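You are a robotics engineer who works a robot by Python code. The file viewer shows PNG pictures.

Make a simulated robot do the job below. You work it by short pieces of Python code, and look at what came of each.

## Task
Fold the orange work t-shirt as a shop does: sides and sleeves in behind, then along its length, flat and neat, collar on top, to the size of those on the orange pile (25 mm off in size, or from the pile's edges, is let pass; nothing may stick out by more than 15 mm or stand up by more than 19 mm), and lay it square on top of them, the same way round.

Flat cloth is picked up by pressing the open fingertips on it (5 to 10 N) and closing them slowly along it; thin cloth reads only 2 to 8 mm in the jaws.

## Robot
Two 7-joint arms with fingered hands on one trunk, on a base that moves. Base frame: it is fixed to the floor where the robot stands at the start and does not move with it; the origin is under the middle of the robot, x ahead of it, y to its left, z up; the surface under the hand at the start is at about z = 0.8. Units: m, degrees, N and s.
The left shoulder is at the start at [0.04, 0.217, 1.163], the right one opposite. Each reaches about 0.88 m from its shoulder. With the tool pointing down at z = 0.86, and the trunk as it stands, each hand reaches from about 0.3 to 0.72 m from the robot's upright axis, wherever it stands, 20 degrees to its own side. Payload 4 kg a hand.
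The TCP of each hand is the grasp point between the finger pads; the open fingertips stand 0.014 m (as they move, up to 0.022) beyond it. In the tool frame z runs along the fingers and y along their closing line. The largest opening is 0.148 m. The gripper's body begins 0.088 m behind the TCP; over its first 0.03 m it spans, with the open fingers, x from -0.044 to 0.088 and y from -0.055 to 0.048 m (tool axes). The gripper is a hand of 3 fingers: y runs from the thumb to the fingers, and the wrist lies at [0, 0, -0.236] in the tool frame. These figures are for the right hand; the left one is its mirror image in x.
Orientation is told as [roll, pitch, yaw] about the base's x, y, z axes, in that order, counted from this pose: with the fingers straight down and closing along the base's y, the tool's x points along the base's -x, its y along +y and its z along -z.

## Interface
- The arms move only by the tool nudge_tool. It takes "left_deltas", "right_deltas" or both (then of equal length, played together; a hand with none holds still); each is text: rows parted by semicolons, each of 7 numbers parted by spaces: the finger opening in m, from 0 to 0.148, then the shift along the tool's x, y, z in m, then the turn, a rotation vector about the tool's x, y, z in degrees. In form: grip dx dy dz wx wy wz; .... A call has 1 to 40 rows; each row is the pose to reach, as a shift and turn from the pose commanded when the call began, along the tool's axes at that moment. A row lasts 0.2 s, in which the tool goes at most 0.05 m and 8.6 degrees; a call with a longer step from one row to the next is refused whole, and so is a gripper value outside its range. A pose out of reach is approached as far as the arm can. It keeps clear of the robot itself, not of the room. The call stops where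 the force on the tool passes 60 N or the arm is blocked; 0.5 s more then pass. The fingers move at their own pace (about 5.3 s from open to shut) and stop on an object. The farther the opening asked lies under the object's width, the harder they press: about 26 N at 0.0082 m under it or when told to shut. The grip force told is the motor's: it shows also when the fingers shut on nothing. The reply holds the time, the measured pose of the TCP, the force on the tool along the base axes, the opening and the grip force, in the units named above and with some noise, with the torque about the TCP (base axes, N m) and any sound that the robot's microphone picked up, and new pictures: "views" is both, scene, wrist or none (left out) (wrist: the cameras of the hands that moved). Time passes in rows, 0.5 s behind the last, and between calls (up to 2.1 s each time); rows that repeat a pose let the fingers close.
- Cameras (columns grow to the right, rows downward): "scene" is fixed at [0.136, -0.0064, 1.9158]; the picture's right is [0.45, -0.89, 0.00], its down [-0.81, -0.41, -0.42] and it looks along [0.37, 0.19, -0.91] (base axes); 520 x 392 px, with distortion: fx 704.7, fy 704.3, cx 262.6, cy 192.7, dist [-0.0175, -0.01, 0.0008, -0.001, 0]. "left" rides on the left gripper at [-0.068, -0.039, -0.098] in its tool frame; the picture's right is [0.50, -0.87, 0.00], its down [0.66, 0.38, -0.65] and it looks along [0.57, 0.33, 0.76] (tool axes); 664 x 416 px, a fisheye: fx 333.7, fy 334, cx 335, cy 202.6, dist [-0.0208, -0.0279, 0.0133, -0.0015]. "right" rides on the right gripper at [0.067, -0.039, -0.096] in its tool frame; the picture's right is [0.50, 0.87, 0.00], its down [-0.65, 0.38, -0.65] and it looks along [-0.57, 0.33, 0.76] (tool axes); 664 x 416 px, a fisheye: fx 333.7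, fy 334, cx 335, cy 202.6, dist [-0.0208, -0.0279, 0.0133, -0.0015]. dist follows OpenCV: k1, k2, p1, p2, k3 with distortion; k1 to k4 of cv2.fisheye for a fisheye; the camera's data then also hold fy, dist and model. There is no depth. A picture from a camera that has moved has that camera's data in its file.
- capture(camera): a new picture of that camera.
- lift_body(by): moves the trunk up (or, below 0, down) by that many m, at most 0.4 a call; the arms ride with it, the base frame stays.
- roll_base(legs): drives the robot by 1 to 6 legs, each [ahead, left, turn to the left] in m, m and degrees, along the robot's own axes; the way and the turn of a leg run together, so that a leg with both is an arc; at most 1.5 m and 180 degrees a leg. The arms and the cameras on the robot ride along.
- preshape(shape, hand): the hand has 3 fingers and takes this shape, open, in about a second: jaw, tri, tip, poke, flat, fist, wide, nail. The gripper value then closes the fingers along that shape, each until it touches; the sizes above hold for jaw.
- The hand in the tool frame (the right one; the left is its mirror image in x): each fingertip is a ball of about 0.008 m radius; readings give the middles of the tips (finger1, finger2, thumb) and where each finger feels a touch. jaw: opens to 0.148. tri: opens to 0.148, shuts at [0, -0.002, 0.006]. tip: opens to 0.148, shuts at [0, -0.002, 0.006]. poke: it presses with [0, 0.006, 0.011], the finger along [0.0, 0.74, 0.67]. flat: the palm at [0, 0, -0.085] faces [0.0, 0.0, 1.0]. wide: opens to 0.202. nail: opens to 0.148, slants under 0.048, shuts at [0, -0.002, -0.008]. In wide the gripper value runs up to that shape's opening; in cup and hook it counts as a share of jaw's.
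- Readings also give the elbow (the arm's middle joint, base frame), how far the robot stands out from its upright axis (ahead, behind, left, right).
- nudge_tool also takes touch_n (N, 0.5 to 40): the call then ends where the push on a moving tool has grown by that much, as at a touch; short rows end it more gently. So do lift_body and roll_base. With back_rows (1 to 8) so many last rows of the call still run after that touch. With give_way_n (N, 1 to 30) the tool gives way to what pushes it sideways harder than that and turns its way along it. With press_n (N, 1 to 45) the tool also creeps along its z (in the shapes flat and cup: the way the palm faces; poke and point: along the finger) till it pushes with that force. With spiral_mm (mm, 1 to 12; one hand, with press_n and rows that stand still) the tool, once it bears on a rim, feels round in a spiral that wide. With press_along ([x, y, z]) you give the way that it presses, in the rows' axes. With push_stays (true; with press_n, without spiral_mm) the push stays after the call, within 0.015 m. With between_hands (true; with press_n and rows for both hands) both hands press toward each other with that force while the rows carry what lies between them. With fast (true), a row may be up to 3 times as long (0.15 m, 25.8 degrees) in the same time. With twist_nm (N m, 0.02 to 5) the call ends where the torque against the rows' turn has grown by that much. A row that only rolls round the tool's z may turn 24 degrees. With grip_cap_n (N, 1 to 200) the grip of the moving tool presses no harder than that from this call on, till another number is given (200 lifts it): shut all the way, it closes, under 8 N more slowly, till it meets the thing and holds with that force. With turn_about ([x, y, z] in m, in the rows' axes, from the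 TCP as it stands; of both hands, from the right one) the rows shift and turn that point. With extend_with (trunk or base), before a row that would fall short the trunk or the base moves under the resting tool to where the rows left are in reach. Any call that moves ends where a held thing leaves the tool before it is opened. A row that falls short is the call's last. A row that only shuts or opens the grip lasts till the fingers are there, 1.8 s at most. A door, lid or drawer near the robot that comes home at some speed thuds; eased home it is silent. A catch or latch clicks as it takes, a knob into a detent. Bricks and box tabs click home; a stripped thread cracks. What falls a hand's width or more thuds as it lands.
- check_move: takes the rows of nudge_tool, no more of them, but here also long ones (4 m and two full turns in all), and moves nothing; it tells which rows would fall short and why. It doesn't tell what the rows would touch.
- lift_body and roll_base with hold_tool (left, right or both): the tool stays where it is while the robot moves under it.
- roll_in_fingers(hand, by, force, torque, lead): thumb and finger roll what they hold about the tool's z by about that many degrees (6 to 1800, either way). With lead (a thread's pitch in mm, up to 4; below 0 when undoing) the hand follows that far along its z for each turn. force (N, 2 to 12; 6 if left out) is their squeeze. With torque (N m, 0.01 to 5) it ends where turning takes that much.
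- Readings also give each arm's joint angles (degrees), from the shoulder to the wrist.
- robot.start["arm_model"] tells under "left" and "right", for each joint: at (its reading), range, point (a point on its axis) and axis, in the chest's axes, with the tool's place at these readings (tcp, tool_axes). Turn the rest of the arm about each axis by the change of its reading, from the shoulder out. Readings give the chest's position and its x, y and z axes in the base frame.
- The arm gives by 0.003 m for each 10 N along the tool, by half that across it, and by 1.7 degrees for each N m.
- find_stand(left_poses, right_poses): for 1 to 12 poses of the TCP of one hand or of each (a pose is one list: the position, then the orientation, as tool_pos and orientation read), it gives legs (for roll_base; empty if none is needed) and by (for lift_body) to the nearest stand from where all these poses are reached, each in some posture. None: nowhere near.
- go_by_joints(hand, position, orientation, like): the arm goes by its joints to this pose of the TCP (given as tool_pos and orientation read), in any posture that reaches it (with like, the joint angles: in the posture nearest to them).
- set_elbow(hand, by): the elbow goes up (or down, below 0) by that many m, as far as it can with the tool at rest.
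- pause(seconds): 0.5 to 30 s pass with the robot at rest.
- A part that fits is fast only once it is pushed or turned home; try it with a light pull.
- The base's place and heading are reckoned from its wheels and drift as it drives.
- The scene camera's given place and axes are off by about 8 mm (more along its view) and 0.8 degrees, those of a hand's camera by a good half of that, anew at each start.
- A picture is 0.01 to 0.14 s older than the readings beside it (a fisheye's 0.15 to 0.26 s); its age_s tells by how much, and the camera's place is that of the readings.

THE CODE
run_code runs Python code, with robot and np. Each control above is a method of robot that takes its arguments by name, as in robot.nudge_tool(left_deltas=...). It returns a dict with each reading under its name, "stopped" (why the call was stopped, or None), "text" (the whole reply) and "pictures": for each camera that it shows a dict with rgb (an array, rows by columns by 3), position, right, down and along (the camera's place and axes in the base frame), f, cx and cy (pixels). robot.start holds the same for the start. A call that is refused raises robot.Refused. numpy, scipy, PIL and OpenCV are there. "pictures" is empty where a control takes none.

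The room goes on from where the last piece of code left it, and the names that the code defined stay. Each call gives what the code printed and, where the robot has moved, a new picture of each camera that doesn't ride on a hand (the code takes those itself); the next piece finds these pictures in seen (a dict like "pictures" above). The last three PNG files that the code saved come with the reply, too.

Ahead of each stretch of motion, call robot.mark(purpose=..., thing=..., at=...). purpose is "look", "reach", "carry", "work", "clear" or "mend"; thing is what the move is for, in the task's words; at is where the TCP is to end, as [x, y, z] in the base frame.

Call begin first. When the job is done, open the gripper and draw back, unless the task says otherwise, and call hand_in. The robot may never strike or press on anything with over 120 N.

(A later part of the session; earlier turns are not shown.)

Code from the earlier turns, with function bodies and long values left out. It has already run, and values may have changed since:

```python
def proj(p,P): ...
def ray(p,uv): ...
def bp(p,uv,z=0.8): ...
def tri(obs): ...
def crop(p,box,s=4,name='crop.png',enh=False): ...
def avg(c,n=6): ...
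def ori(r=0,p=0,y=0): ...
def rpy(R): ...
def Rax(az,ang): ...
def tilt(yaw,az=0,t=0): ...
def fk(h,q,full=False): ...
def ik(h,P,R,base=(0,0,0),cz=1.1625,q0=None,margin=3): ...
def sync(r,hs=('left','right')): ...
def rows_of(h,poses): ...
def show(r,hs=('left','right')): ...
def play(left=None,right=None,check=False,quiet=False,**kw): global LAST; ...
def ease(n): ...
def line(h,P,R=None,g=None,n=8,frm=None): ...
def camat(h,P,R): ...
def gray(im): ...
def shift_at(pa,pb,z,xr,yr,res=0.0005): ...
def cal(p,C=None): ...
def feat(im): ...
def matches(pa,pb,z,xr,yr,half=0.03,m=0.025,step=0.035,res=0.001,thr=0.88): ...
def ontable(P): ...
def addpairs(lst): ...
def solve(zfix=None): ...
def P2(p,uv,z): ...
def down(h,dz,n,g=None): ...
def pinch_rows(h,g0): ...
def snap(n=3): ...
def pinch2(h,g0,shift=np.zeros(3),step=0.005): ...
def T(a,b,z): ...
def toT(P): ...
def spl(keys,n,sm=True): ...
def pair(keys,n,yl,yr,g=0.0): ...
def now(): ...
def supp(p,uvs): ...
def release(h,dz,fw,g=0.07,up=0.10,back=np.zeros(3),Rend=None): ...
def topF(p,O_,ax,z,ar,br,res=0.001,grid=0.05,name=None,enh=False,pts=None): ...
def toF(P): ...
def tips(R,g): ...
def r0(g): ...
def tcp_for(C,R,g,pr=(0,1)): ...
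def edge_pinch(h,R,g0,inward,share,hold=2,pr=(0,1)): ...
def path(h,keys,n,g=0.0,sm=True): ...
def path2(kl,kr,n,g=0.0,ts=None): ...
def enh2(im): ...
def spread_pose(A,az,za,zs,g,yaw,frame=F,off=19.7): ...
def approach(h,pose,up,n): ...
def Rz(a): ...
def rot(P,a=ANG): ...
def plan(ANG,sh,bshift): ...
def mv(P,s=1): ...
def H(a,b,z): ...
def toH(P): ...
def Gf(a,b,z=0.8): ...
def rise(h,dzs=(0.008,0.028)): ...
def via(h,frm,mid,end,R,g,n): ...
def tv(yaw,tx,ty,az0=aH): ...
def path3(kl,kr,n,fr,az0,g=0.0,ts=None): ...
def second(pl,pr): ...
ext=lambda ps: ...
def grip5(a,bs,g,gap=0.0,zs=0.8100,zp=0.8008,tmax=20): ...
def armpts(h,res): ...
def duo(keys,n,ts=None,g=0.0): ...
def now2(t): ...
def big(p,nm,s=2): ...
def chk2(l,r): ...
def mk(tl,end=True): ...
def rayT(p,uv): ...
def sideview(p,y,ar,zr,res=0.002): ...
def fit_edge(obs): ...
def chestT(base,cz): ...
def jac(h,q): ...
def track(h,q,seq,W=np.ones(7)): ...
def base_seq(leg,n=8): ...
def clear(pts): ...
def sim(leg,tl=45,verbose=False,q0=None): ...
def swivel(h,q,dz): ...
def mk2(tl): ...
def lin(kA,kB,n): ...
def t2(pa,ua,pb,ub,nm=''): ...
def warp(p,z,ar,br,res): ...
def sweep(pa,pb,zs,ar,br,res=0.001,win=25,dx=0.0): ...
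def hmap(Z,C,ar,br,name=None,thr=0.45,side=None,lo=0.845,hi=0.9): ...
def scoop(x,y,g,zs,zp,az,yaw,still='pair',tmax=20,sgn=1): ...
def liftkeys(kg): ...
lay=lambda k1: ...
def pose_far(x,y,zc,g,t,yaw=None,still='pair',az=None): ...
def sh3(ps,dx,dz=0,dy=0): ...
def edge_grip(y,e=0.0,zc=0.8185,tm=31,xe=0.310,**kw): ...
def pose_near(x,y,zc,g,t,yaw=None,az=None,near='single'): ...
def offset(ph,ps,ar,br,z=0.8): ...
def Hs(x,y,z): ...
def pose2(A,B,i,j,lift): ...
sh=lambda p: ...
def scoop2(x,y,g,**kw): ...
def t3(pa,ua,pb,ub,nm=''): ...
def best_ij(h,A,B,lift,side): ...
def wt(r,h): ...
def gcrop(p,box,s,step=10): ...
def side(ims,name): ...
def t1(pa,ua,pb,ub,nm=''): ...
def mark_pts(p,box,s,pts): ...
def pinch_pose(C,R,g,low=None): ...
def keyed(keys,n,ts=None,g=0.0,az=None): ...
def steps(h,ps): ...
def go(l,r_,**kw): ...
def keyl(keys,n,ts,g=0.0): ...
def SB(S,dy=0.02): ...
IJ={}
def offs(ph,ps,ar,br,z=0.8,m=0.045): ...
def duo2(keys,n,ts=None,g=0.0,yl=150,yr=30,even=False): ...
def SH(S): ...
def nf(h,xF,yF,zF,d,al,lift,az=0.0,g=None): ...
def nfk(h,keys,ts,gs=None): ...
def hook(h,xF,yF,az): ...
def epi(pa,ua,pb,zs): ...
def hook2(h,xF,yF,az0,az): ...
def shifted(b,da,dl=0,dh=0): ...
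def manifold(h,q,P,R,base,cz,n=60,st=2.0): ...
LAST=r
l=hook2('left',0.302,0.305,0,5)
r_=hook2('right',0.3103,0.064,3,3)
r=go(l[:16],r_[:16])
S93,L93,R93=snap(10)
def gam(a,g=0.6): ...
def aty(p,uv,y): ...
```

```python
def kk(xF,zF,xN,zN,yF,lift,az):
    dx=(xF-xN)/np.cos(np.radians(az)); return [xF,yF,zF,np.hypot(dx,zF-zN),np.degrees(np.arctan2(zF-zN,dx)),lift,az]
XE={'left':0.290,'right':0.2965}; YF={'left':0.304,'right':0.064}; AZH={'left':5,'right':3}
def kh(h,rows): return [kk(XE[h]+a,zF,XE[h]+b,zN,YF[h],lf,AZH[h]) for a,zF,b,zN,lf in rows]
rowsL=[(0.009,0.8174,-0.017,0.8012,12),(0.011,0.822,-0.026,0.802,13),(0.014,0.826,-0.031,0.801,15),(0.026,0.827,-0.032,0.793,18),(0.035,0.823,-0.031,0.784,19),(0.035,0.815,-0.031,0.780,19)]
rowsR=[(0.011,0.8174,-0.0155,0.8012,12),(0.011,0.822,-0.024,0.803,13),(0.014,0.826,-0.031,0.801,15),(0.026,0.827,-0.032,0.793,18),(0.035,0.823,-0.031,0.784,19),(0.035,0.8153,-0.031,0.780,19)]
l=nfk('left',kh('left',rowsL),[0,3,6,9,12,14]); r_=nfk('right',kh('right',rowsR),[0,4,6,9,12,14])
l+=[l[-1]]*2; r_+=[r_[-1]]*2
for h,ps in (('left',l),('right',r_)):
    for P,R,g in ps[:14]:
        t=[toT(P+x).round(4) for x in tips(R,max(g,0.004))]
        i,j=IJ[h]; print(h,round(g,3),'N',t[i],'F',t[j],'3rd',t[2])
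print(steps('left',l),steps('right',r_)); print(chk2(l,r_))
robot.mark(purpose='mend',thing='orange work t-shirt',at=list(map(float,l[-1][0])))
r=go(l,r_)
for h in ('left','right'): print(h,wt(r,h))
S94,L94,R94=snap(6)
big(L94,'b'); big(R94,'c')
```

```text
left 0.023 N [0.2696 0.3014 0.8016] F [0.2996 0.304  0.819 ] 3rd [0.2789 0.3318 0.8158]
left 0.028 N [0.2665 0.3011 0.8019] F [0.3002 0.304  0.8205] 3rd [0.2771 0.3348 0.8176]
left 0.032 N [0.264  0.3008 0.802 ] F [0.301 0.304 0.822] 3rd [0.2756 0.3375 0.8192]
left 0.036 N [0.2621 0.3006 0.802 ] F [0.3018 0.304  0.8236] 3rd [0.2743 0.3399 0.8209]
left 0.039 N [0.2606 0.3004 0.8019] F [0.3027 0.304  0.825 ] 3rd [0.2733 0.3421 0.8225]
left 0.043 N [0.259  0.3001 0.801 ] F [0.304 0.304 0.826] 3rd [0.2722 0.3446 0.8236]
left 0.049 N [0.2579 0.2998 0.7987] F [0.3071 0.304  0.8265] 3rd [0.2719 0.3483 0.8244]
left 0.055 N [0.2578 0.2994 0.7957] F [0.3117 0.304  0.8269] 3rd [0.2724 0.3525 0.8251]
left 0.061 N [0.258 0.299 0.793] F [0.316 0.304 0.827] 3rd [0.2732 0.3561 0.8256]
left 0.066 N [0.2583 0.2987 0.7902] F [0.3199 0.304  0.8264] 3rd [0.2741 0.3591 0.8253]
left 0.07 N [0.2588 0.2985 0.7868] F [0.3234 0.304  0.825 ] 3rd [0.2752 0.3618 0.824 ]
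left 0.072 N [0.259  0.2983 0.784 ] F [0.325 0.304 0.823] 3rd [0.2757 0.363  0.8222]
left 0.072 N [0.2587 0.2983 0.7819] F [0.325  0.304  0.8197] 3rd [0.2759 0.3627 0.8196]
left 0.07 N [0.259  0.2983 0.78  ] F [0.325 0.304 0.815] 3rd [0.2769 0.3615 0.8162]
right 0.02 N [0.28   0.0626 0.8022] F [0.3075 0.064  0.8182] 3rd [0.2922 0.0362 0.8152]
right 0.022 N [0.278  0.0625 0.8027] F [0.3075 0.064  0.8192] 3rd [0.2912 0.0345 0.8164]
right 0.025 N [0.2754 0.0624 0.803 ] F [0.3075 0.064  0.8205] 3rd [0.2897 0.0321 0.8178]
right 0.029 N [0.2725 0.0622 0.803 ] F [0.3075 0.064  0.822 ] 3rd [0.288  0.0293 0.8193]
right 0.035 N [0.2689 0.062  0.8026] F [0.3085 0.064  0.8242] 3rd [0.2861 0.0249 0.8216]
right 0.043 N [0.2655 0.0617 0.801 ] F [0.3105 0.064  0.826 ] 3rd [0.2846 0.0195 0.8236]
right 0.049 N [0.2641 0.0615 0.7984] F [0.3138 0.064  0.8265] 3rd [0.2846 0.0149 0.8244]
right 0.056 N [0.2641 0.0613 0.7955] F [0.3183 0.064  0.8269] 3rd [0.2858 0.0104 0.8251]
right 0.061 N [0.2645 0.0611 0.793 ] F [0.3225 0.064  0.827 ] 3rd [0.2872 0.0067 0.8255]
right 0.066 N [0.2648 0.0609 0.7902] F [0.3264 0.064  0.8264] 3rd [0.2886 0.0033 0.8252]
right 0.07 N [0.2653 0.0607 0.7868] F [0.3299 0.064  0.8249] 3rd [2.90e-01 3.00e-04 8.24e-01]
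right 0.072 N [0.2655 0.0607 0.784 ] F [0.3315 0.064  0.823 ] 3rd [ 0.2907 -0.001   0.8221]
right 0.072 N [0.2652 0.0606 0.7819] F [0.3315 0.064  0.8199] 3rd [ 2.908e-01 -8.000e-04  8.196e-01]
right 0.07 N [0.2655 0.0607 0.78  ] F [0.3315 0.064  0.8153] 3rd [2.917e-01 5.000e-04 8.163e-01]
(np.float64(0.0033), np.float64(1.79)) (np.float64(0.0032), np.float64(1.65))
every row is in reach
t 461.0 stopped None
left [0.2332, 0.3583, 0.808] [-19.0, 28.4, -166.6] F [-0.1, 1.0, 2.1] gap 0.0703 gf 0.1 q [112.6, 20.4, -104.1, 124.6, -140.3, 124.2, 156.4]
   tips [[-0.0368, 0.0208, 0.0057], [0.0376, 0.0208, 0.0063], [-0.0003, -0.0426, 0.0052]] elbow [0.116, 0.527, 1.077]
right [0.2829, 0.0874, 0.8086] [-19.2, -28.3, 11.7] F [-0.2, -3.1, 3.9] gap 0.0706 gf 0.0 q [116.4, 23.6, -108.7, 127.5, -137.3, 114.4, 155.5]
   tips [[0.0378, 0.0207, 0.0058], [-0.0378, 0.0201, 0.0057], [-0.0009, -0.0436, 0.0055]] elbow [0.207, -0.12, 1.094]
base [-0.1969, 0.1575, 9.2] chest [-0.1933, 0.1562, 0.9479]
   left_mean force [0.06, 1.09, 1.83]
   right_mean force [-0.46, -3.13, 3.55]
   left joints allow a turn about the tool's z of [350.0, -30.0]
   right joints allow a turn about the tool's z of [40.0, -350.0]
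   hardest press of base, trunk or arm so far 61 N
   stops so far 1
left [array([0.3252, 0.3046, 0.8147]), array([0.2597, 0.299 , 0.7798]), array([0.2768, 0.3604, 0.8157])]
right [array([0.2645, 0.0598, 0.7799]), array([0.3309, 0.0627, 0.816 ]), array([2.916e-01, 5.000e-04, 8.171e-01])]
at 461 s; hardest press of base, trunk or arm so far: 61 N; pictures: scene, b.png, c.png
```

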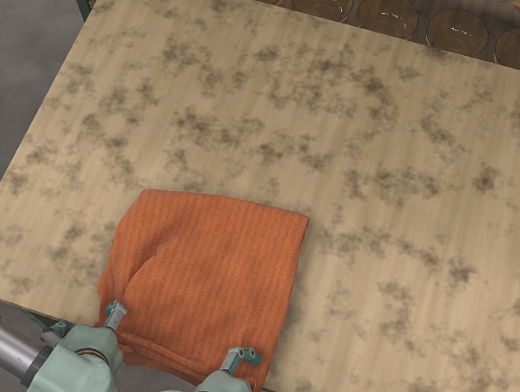

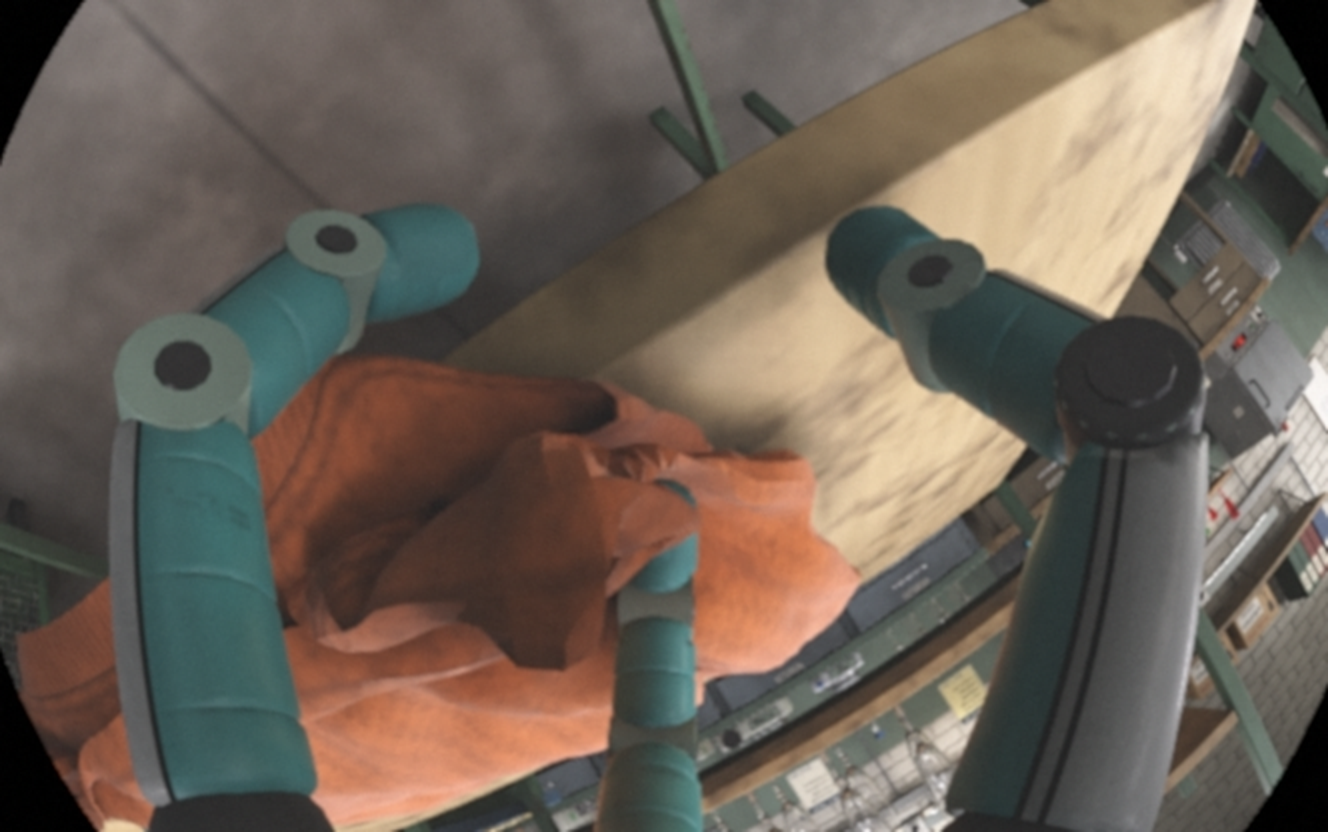

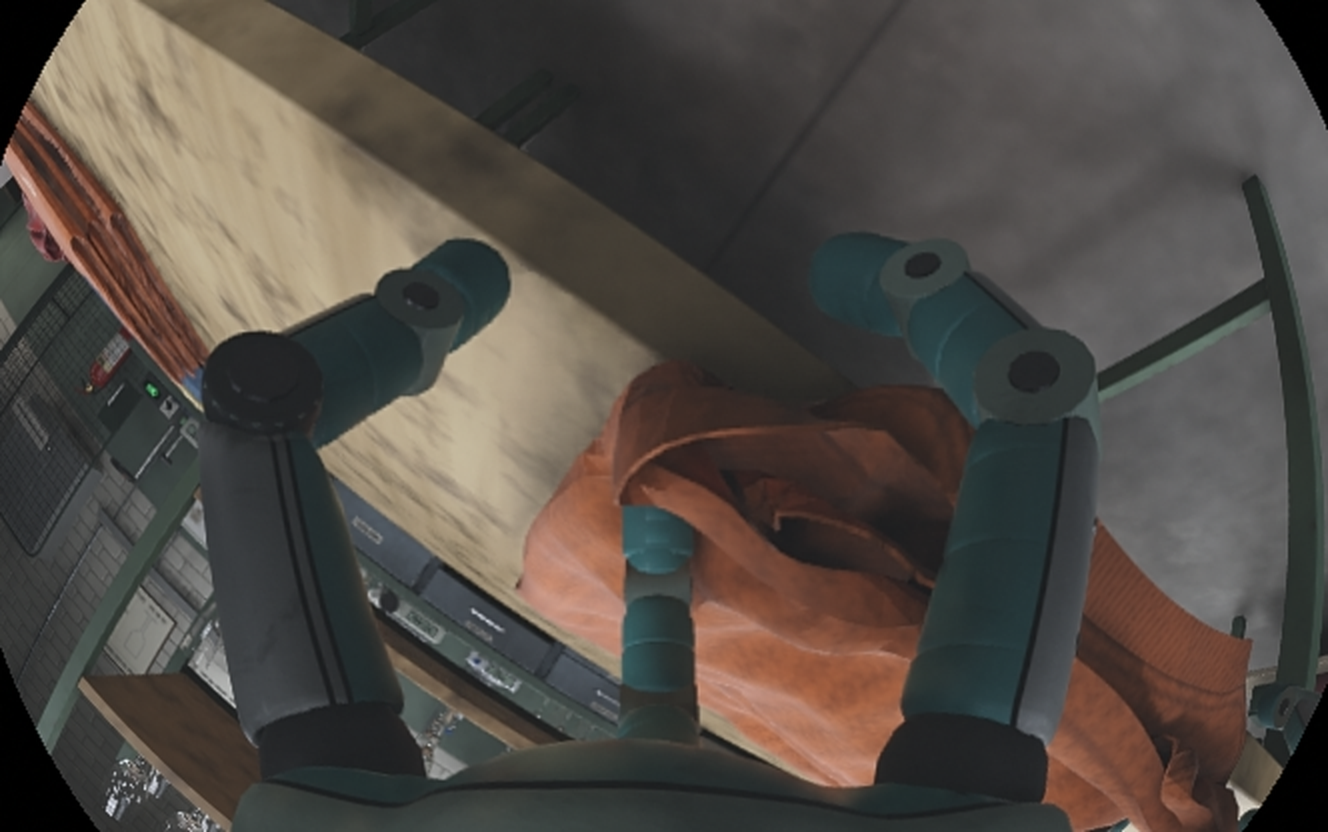

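```python
S94,L94,R94=snap(10)
side([gam(gcrop(L94,(120,160,440,350),4),0.7)],'a.png')
side([gam(gcrop(R94,(260,160,520,330),5),0.7)],'b.png')
side([gcrop(S94,(80,270,300,392),6)],'c.png')
for nm,p,us in (('L',L94,[(600,383),(615,410),(705,440),(640,465),(520,378),(440,365),(370,356),(545,433),(565,668),(695,505)]),('R',R94,[(668,362),(700,372),(810,405),(880,388),(940,390),(620,400),(740,432),(620,500)])):
    for u in us: print(nm,u,[toT(P2(p,u,z)).round(3).tolist() for z in (0.79,0.803,0.815,0.83)])
```

```text
L (600, 383) [[0.304, 0.311, 0.79], [0.283, 0.313, 0.803], [0.263, 0.314, 0.815], [0.238, 0.316, 0.83]]
L (615, 410) [[0.318, 0.31, 0.79], [0.294, 0.312, 0.803], [0.272, 0.313, 0.815], [0.244, 0.315, 0.83]]
L (705, 440) [[0.362, 0.324, 0.79], [0.331, 0.323, 0.803], [0.301, 0.323, 0.815], [0.264, 0.322, 0.83]]
L (640, 465) [[0.352, 0.305, 0.79], [0.322, 0.308, 0.803], [0.295, 0.31, 0.815], [0.26, 0.313, 0.83]]
L (520, 378) [[0.287, 0.299, 0.79], [0.269, 0.303, 0.803], [0.252, 0.307, 0.815], [0.23, 0.311, 0.83]]
L (440, 365) [[0.27, 0.291, 0.79], [0.255, 0.296, 0.803], [0.241, 0.301, 0.815], [0.223, 0.307, 0.83]]
L (370, 356) [[0.258, 0.284, 0.79], [0.245, 0.291, 0.803], [0.233, 0.297, 0.815], [0.218, 0.304, 0.83]]
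L (545, 433) [[0.309, 0.294, 0.79], [0.287, 0.299, 0.803], [0.266, 0.303, 0.815], [0.241, 0.309, 0.83]]
L (565, 668) [[0.539, 0.193, 0.79], [0.476, 0.215, 0.803], [0.417, 0.236, 0.815], [0.344, 0.263, 0.83]]
L (695, 505) [[0.408, 0.31, 0.79], [0.368, 0.312, 0.803], [0.331, 0.313, 0.815], [0.285, 0.315, 0.83]]
R (668, 362) [[0.311, 0.043, 0.79], [0.289, 0.042, 0.803], [0.268, 0.04, 0.815], [0.242, 0.039, 0.83]]
R (700, 372) [[0.306, 0.05, 0.79], [0.284, 0.048, 0.803], [0.264, 0.045, 0.815], [0.239, 0.042, 0.83]]
R (810, 405) [[0.289, 0.073, 0.79], [0.27, 0.066, 0.803], [0.253, 0.061, 0.815], [0.231, 0.053, 0.83]]
R (880, 388) [[0.27, 0.078, 0.79], [0.254, 0.071, 0.803], [0.239, 0.064, 0.815], [0.221, 0.056, 0.83]]
R (940, 390) [[0.259, 0.084, 0.79], [0.245, 0.076, 0.803], [0.232, 0.069, 0.815], [0.216, 0.059, 0.83]]
R (620, 400) [[0.345, 0.04, 0.79], [0.317, 0.039, 0.803], [0.291, 0.038, 0.815], [0.259, 0.037, 0.83]]
R (740, 432) [[0.318, 0.069, 0.79], [0.294, 0.063, 0.803], [0.273, 0.058, 0.815], [0.245, 0.052, 0.83]]
R (620, 500) [[0.42, 0.065, 0.79], [0.38, 0.06, 0.803], [0.343, 0.056, 0.815], [0.296, 0.05, 0.83]]
at 461 s; hardest press of base, trunk or arm so far: 61 N; pictures: a.png, b.png, c.png
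```

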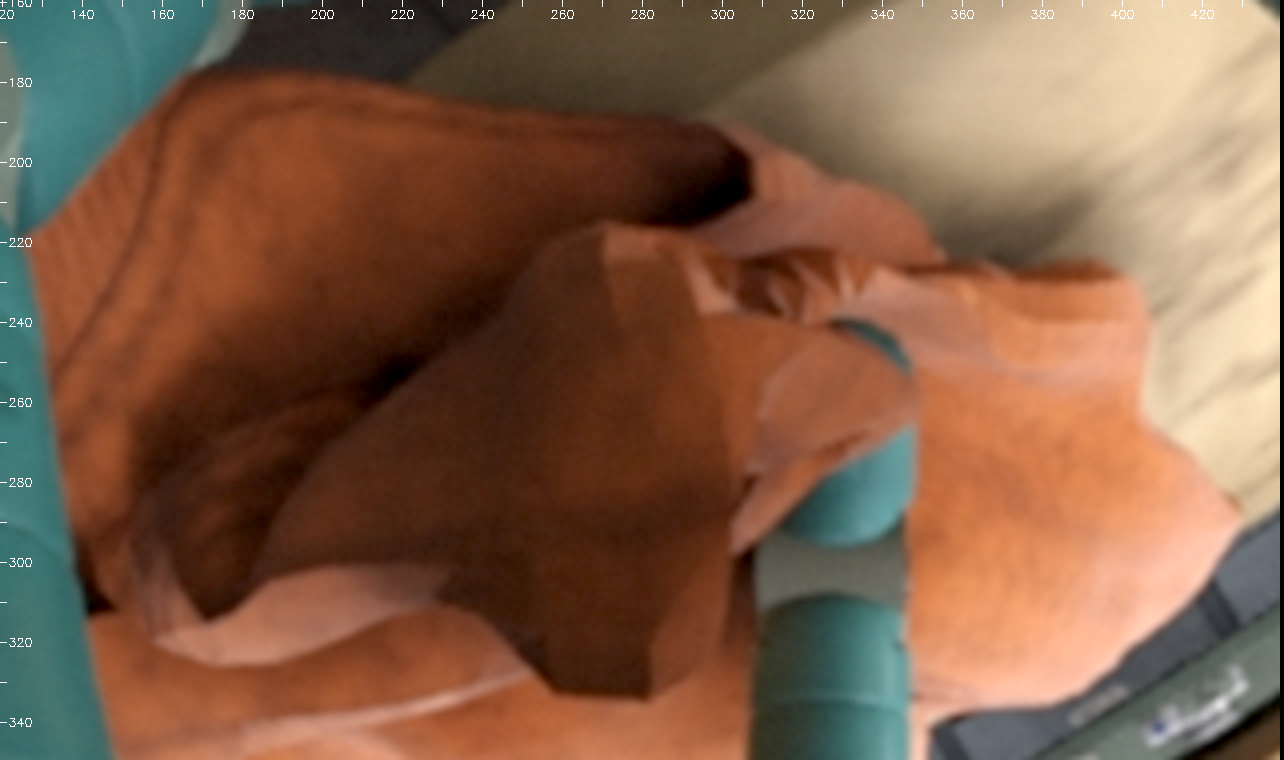

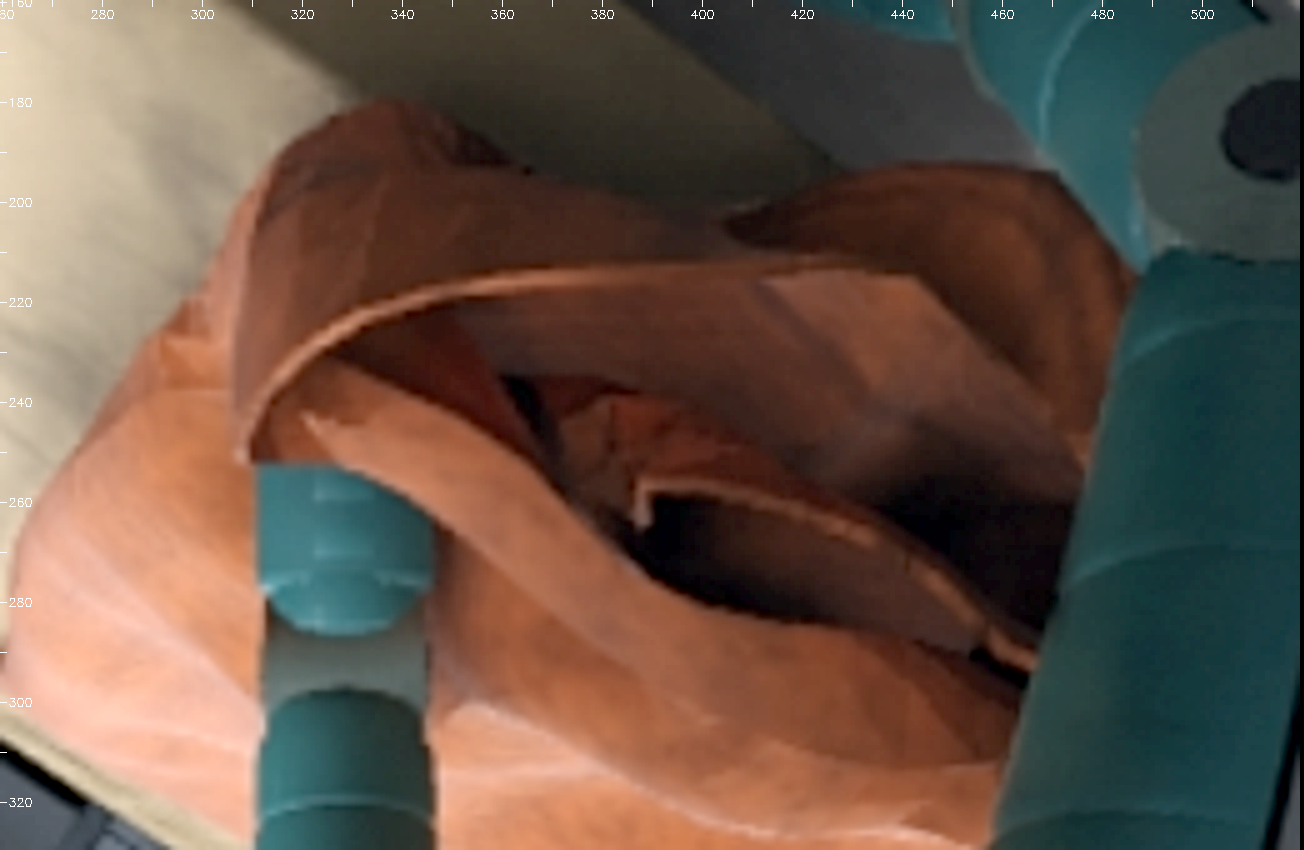

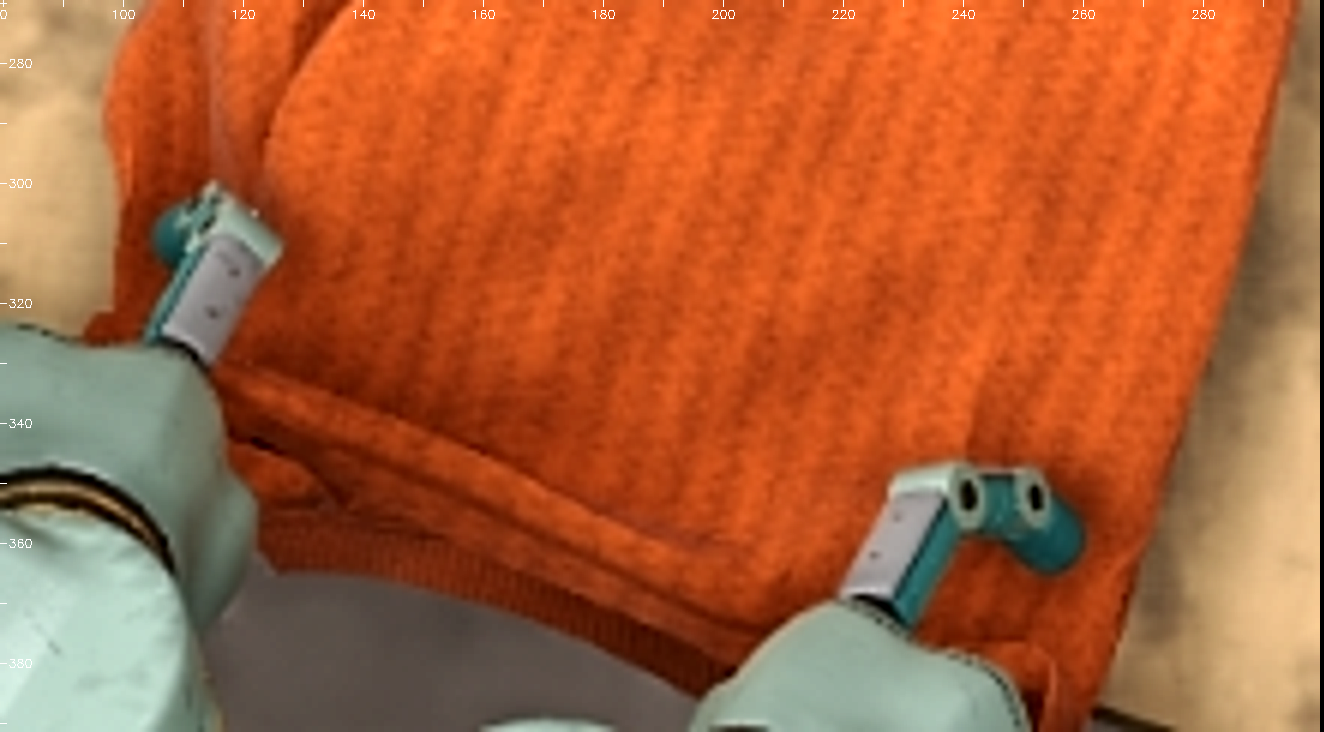

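```python
def kh2(h,rows): return [kk(XE[h]+a,zF,XE[h]+b,zN,YF[h],lf,az) for a,zF,b,zN,lf,az in rows]
rowsL=[(0.035,0.815,-0.031,0.780,19,5),(0.035,0.8142,-0.024,0.7765,19,3),(0.034,0.814,-0.0145,0.777,19,1),(0.020,0.814,-0.014,0.783,18,1),(0.020,0.8148,-0.0135,0.792,15,3),(0.020,0.8155,-0.013,0.804,11,5)]
rowsR=[(0.035,0.8153,-0.031,0.780,19,3),(0.035,0.8146,-0.024,0.7765,19,3),(0.034,0.8144,-0.0145,0.777,19,3),(0.020,0.8144,-0.014,0.783,18,3),(0.020,0.8151,-0.0135,0.792,15,1),(0.020,0.8158,-0.013,0.804,11,0)]
ts=[0,2,5,10,13,16]
l=nfk('left',kh2('left',rowsL),ts); r_=nfk('right',kh2('right',rowsR),ts)
for h,ps in (('left',l),('right',r_)):
    for P,R,g in ps:
        t=[toT(P+x).round(4) for x in tips(R,max(g,0.004))]
        i,j=IJ[h]; print(h,round(g,3),'N',t[i],'F',t[j],'3rd',t[2])
print(steps('left',l),steps('right',r_)); print(chk2(l,r_))
robot.mark(purpose='reach',thing='orange work t-shirt',at=list(map(float,l[-1][0])))
r=go(l,r_)
for h in ('left','right'): print(h,wt(r,h))
S95,L95,R95=snap(6)
big(L95,'b'); big(R95,'c')
```

```text
left 0.067 N [0.2625 0.2998 0.7778] F [0.325  0.304  0.8145] 3rd [0.2794 0.3606 0.8138]
left 0.064 N [0.266  0.301  0.7765] F [0.325  0.304  0.8142] 3rd [0.282  0.3593 0.812 ]
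left 0.061 N [0.2694 0.302  0.7762] F [0.3249 0.304  0.8141] 3rd [0.2845 0.3576 0.8108]
left 0.057 N [0.2726 0.3029 0.7764] F [0.3245 0.304  0.814 ] 3rd [0.2868 0.3557 0.8098]
left 0.054 N [0.2755 0.3032 0.777 ] F [0.324 0.304 0.814] 3rd [0.2885 0.3534 0.8092]
left 0.05 N [0.277  0.3033 0.7778] F [0.3222 0.304  0.814 ] 3rd [0.2887 0.3509 0.8086]
left 0.046 N [0.2768 0.3033 0.7789] F [0.3187 0.304  0.814 ] 3rd [0.2872 0.3483 0.8081]
left 0.043 N [0.276  0.3034 0.7801] F [0.3147 0.304  0.814 ] 3rd [0.2853 0.3458 0.8078]
left 0.039 N [0.2753 0.3034 0.7815] F [0.3114 0.304  0.814 ] 3rd [0.2839 0.3435 0.8076]
left 0.036 N [0.276  0.3035 0.783 ] F [0.31  0.304 0.814] 3rd [0.2841 0.3415 0.8076]
left 0.034 N [0.2768 0.3033 0.7853] F [0.31   0.304  0.8142] 3rd [0.2851 0.3399 0.8083]
left 0.032 N [0.2766 0.3028 0.7885] F [0.31   0.304  0.8145] 3rd [0.2858 0.3383 0.8096]
left 0.03 N [0.2765 0.3023 0.792 ] F [0.31   0.304  0.8148] 3rd [0.2864 0.3368 0.8109]
left 0.028 N [0.2766 0.3019 0.7956] F [0.31  0.304 0.815] 3rd [0.2872 0.3352 0.8122]
left 0.026 N [0.2766 0.3015 0.7997] F [0.31   0.304  0.8153] 3rd [0.2881 0.3337 0.8137]
left 0.024 N [0.277  0.3012 0.804 ] F [0.31   0.304  0.8155] 3rd [0.2891 0.3321 0.8152]
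right 0.067 N [0.269  0.0608 0.7778] F [0.3315 0.064  0.8149] 3rd [0.2928 0.0024 0.814 ]
right 0.065 N [0.2725 0.061  0.7765] F [0.3315 0.064  0.8146] 3rd [0.2942 0.0045 0.8122]
right 0.061 N [0.2759 0.0612 0.7761] F [0.3314 0.064  0.8145] 3rd [0.2956 0.0069 0.811 ]
right 0.058 N [0.2791 0.0614 0.7764] F [0.331  0.064  0.8144] 3rd [0.297  0.0095 0.81  ]
right 0.054 N [0.282  0.0615 0.777 ] F [0.3305 0.064  0.8144] 3rd [0.2983 0.0121 0.8094]
right 0.05 N [0.2835 0.0617 0.7778] F [0.3287 0.064  0.8144] 3rd [0.2982 0.0147 0.8088]
right 0.047 N [0.2833 0.0619 0.7789] F [0.3252 0.064  0.8144] 3rd [0.2966 0.0174 0.8083]
right 0.043 N [0.2824 0.062  0.7801] F [0.3212 0.064  0.8144] 3rd [0.2945 0.0201 0.808 ]
right 0.04 N [0.2818 0.0622 0.7815] F [0.3179 0.064  0.8144] 3rd [0.2929 0.0225 0.8078]
right 0.037 N [0.2825 0.0623 0.783 ] F [0.3165 0.064  0.8144] 3rd [0.293  0.0246 0.8078]
right 0.034 N [0.2833 0.0626 0.7853] F [0.3165 0.064  0.8145] 3rd [0.2939 0.0264 0.8085]
right 0.032 N [0.2831 0.0631 0.7885] F [0.3165 0.064  0.8148] 3rd [0.2945 0.028  0.8097]
right 0.03 N [0.283  0.0635 0.792 ] F [0.3165 0.064  0.8151] 3rd [0.2951 0.0296 0.8111]
right 0.028 N [0.2831 0.0637 0.7956] F [0.3165 0.064  0.8153] 3rd [0.296  0.0312 0.8124]
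right 0.026 N [0.2832 0.0639 0.7997] F [0.3165 0.064  0.8156] 3rd [0.2969 0.0327 0.8138]
right 0.024 N [0.2835 0.0641 0.804 ] F [0.3165 0.064  0.8158] 3rd [0.298  0.0342 0.8154]
(np.float64(0.0025), np.float64(6.02)) (np.float64(0.0026), np.float64(5.96))
every row is in reach
t 464.9 stopped None
left [0.2398, 0.3513, 0.8162] [-10.9, 19.7, -166.6] F [0.2, 1.8, 2.4] gap 0.0218 gf 2.1 q [110.7, 26.0, -97.9, 119.7, -130.9, 117.2, 148.5]
   tips [[-0.011, 0.0061, 0.0047], [0.0151, 0.0049, 0.0042], [-0.0004, -0.015, 0.0038]] elbow [0.103, 0.559, 1.066]
right [0.285, 0.0995, 0.8169] [-11.0, -19.6, 8.9] F [0.0, -1.8, 3.5] gap 0.0202 gf 2.5 q [113.7, 27.9, -101.7, 120.5, -127.5, 110.7, 146.8]
   tips [[0.0096, 0.0056, 0.0039], [-0.0153, 0.0052, 0.0037], [0.0, -0.0141, 0.0044]] elbow [0.207, -0.145, 1.078]
base [-0.1969, 0.1576, 9.2] chest [-0.193, 0.1565, 0.9479]
   left joints allow a turn about the tool's z of [330.0, -50.0]
   right joints allow a turn about the tool's z of [50.0, -330.0]
   hardest press of base, trunk or arm so far 61 N
   stops so far 1
left [array([0.3064, 0.3083, 0.8165]), array([0.2822, 0.3052, 0.8071]), array([0.2888, 0.3264, 0.8152])]
right [array([0.2894, 0.06  , 0.8091]), array([0.3127, 0.0597, 0.8177]), array([0.2974, 0.0406, 0.8154])]
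at 467 s; hardest press of base, trunk or arm so far: 61 N; pictures: scene, b.png, c.png
```

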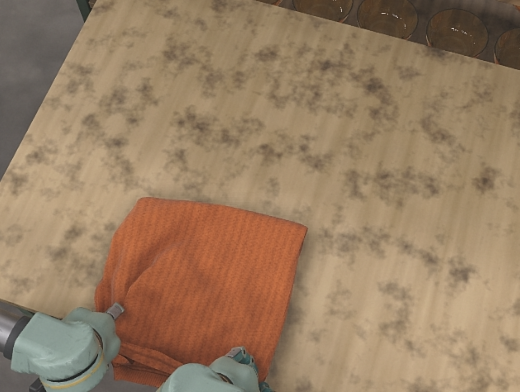

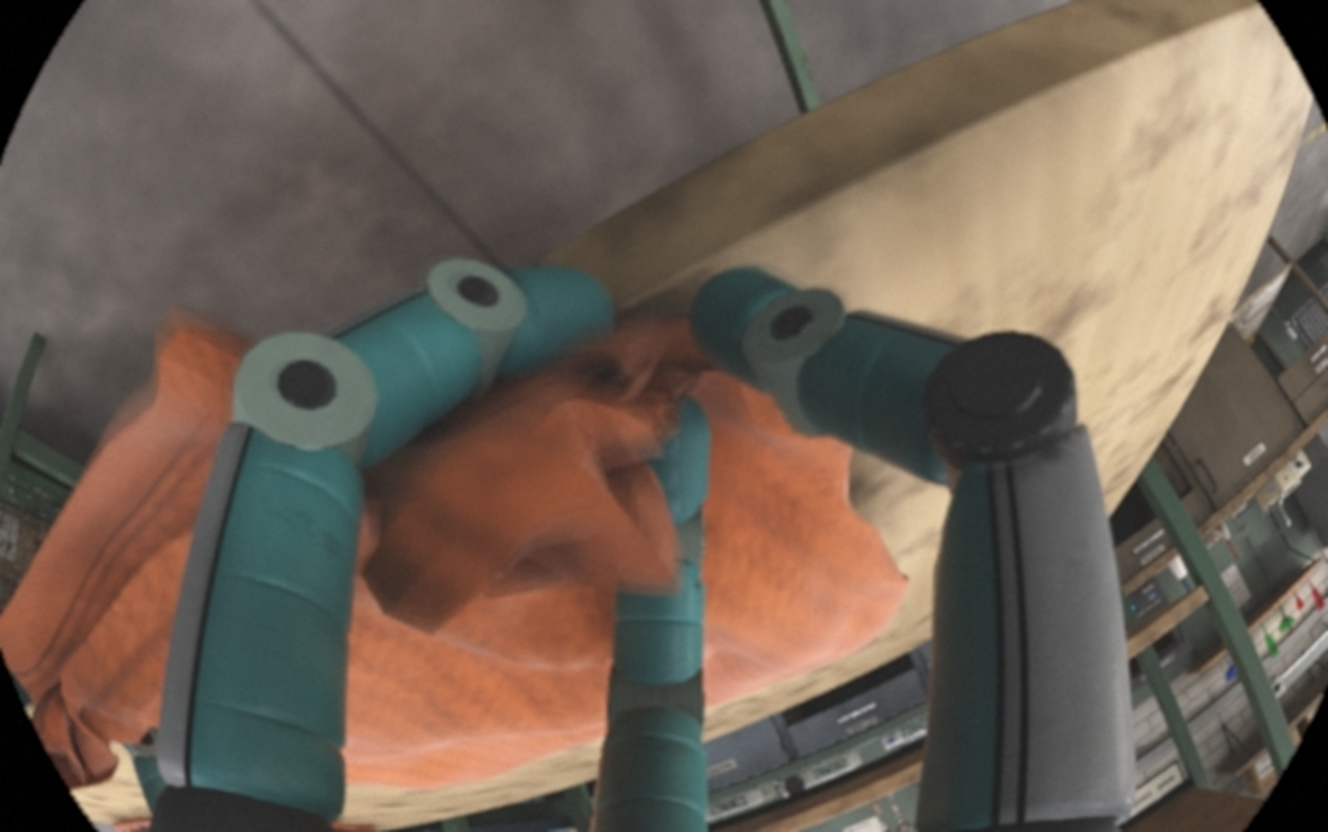

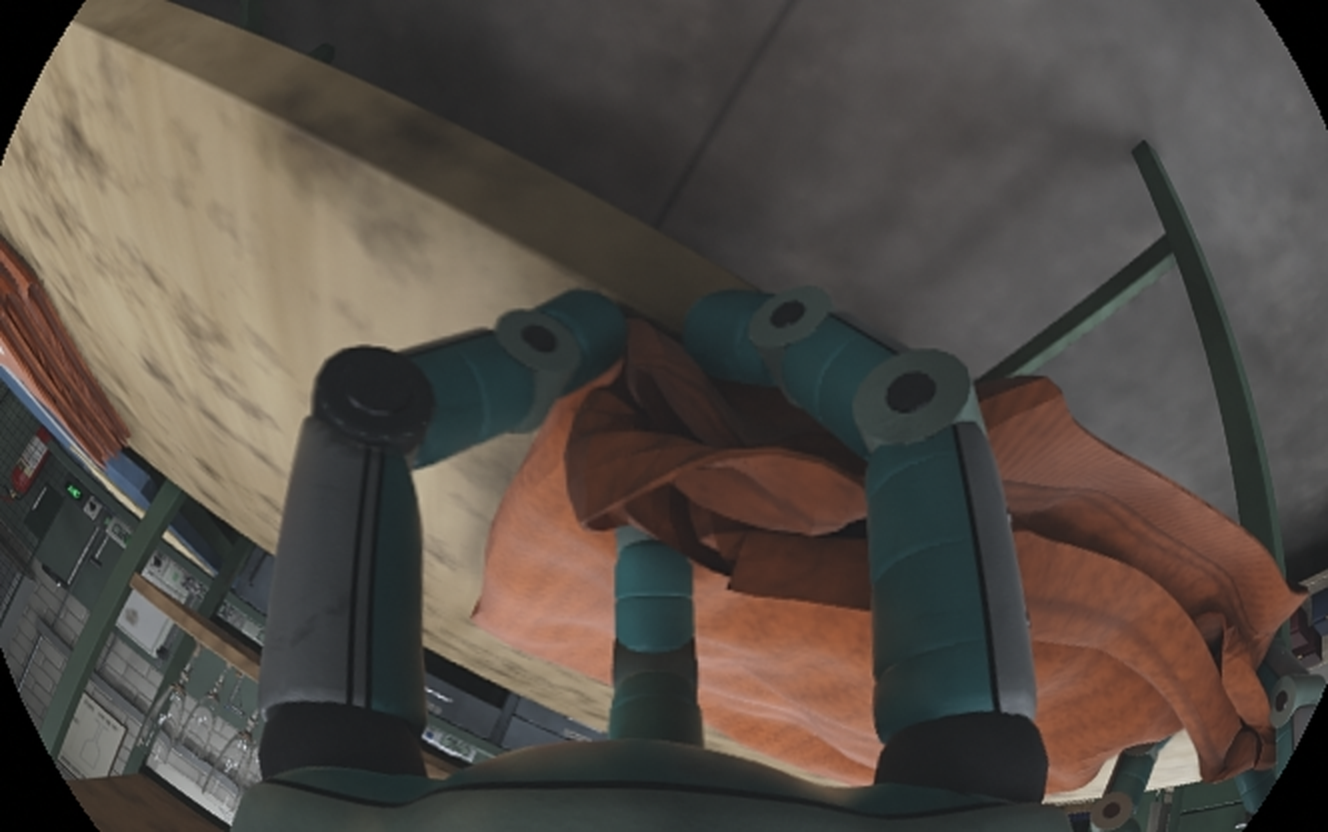

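```python
S95,L95,R95=snap(10)
side([gam(gcrop(L95,(170,110,420,330),5),0.65)],'a.png')
side([gam(gcrop(R95,(250,120,500,320),5),0.65)],'b.png')
side([gam(gcrop(R95,(540,240,664,416),5),0.7),gam(gcrop(L95,(0,240,124,416),5),0.7)],'c.png')
for h,p in (('left',R95),('right',L95)):
    print(h,[proj(cal(p),T(*w)).round(0).tolist() for w in wt(LAST,h)])
for h,p in (('left',L95),('right',R95)):
    print(h,[proj(cal(p),T(*w)).round(0).tolist() for w in wt(LAST,h)])
print(toT(cal(L95)['position']).round(3),toT(cal(R95)['position']).round(3))
```

```text
left [[589.0, 358.0], [612.0, 340.0], [612.0, 356.0]]
right [[32.0, 341.0], [55.0, 359.0], [33.0, 355.0]]
left [[332.0, 217.0], [292.0, 169.0], [360.0, 168.0]]
right [[351.0, 182.0], [321.0, 220.0], [297.0, 178.0]]
[0.199 0.326 0.884] [0.187 0.036 0.894]
at 468 s; hardest press of base, trunk or arm so far: 61 N; pictures: a.png, b.png, c.png
```

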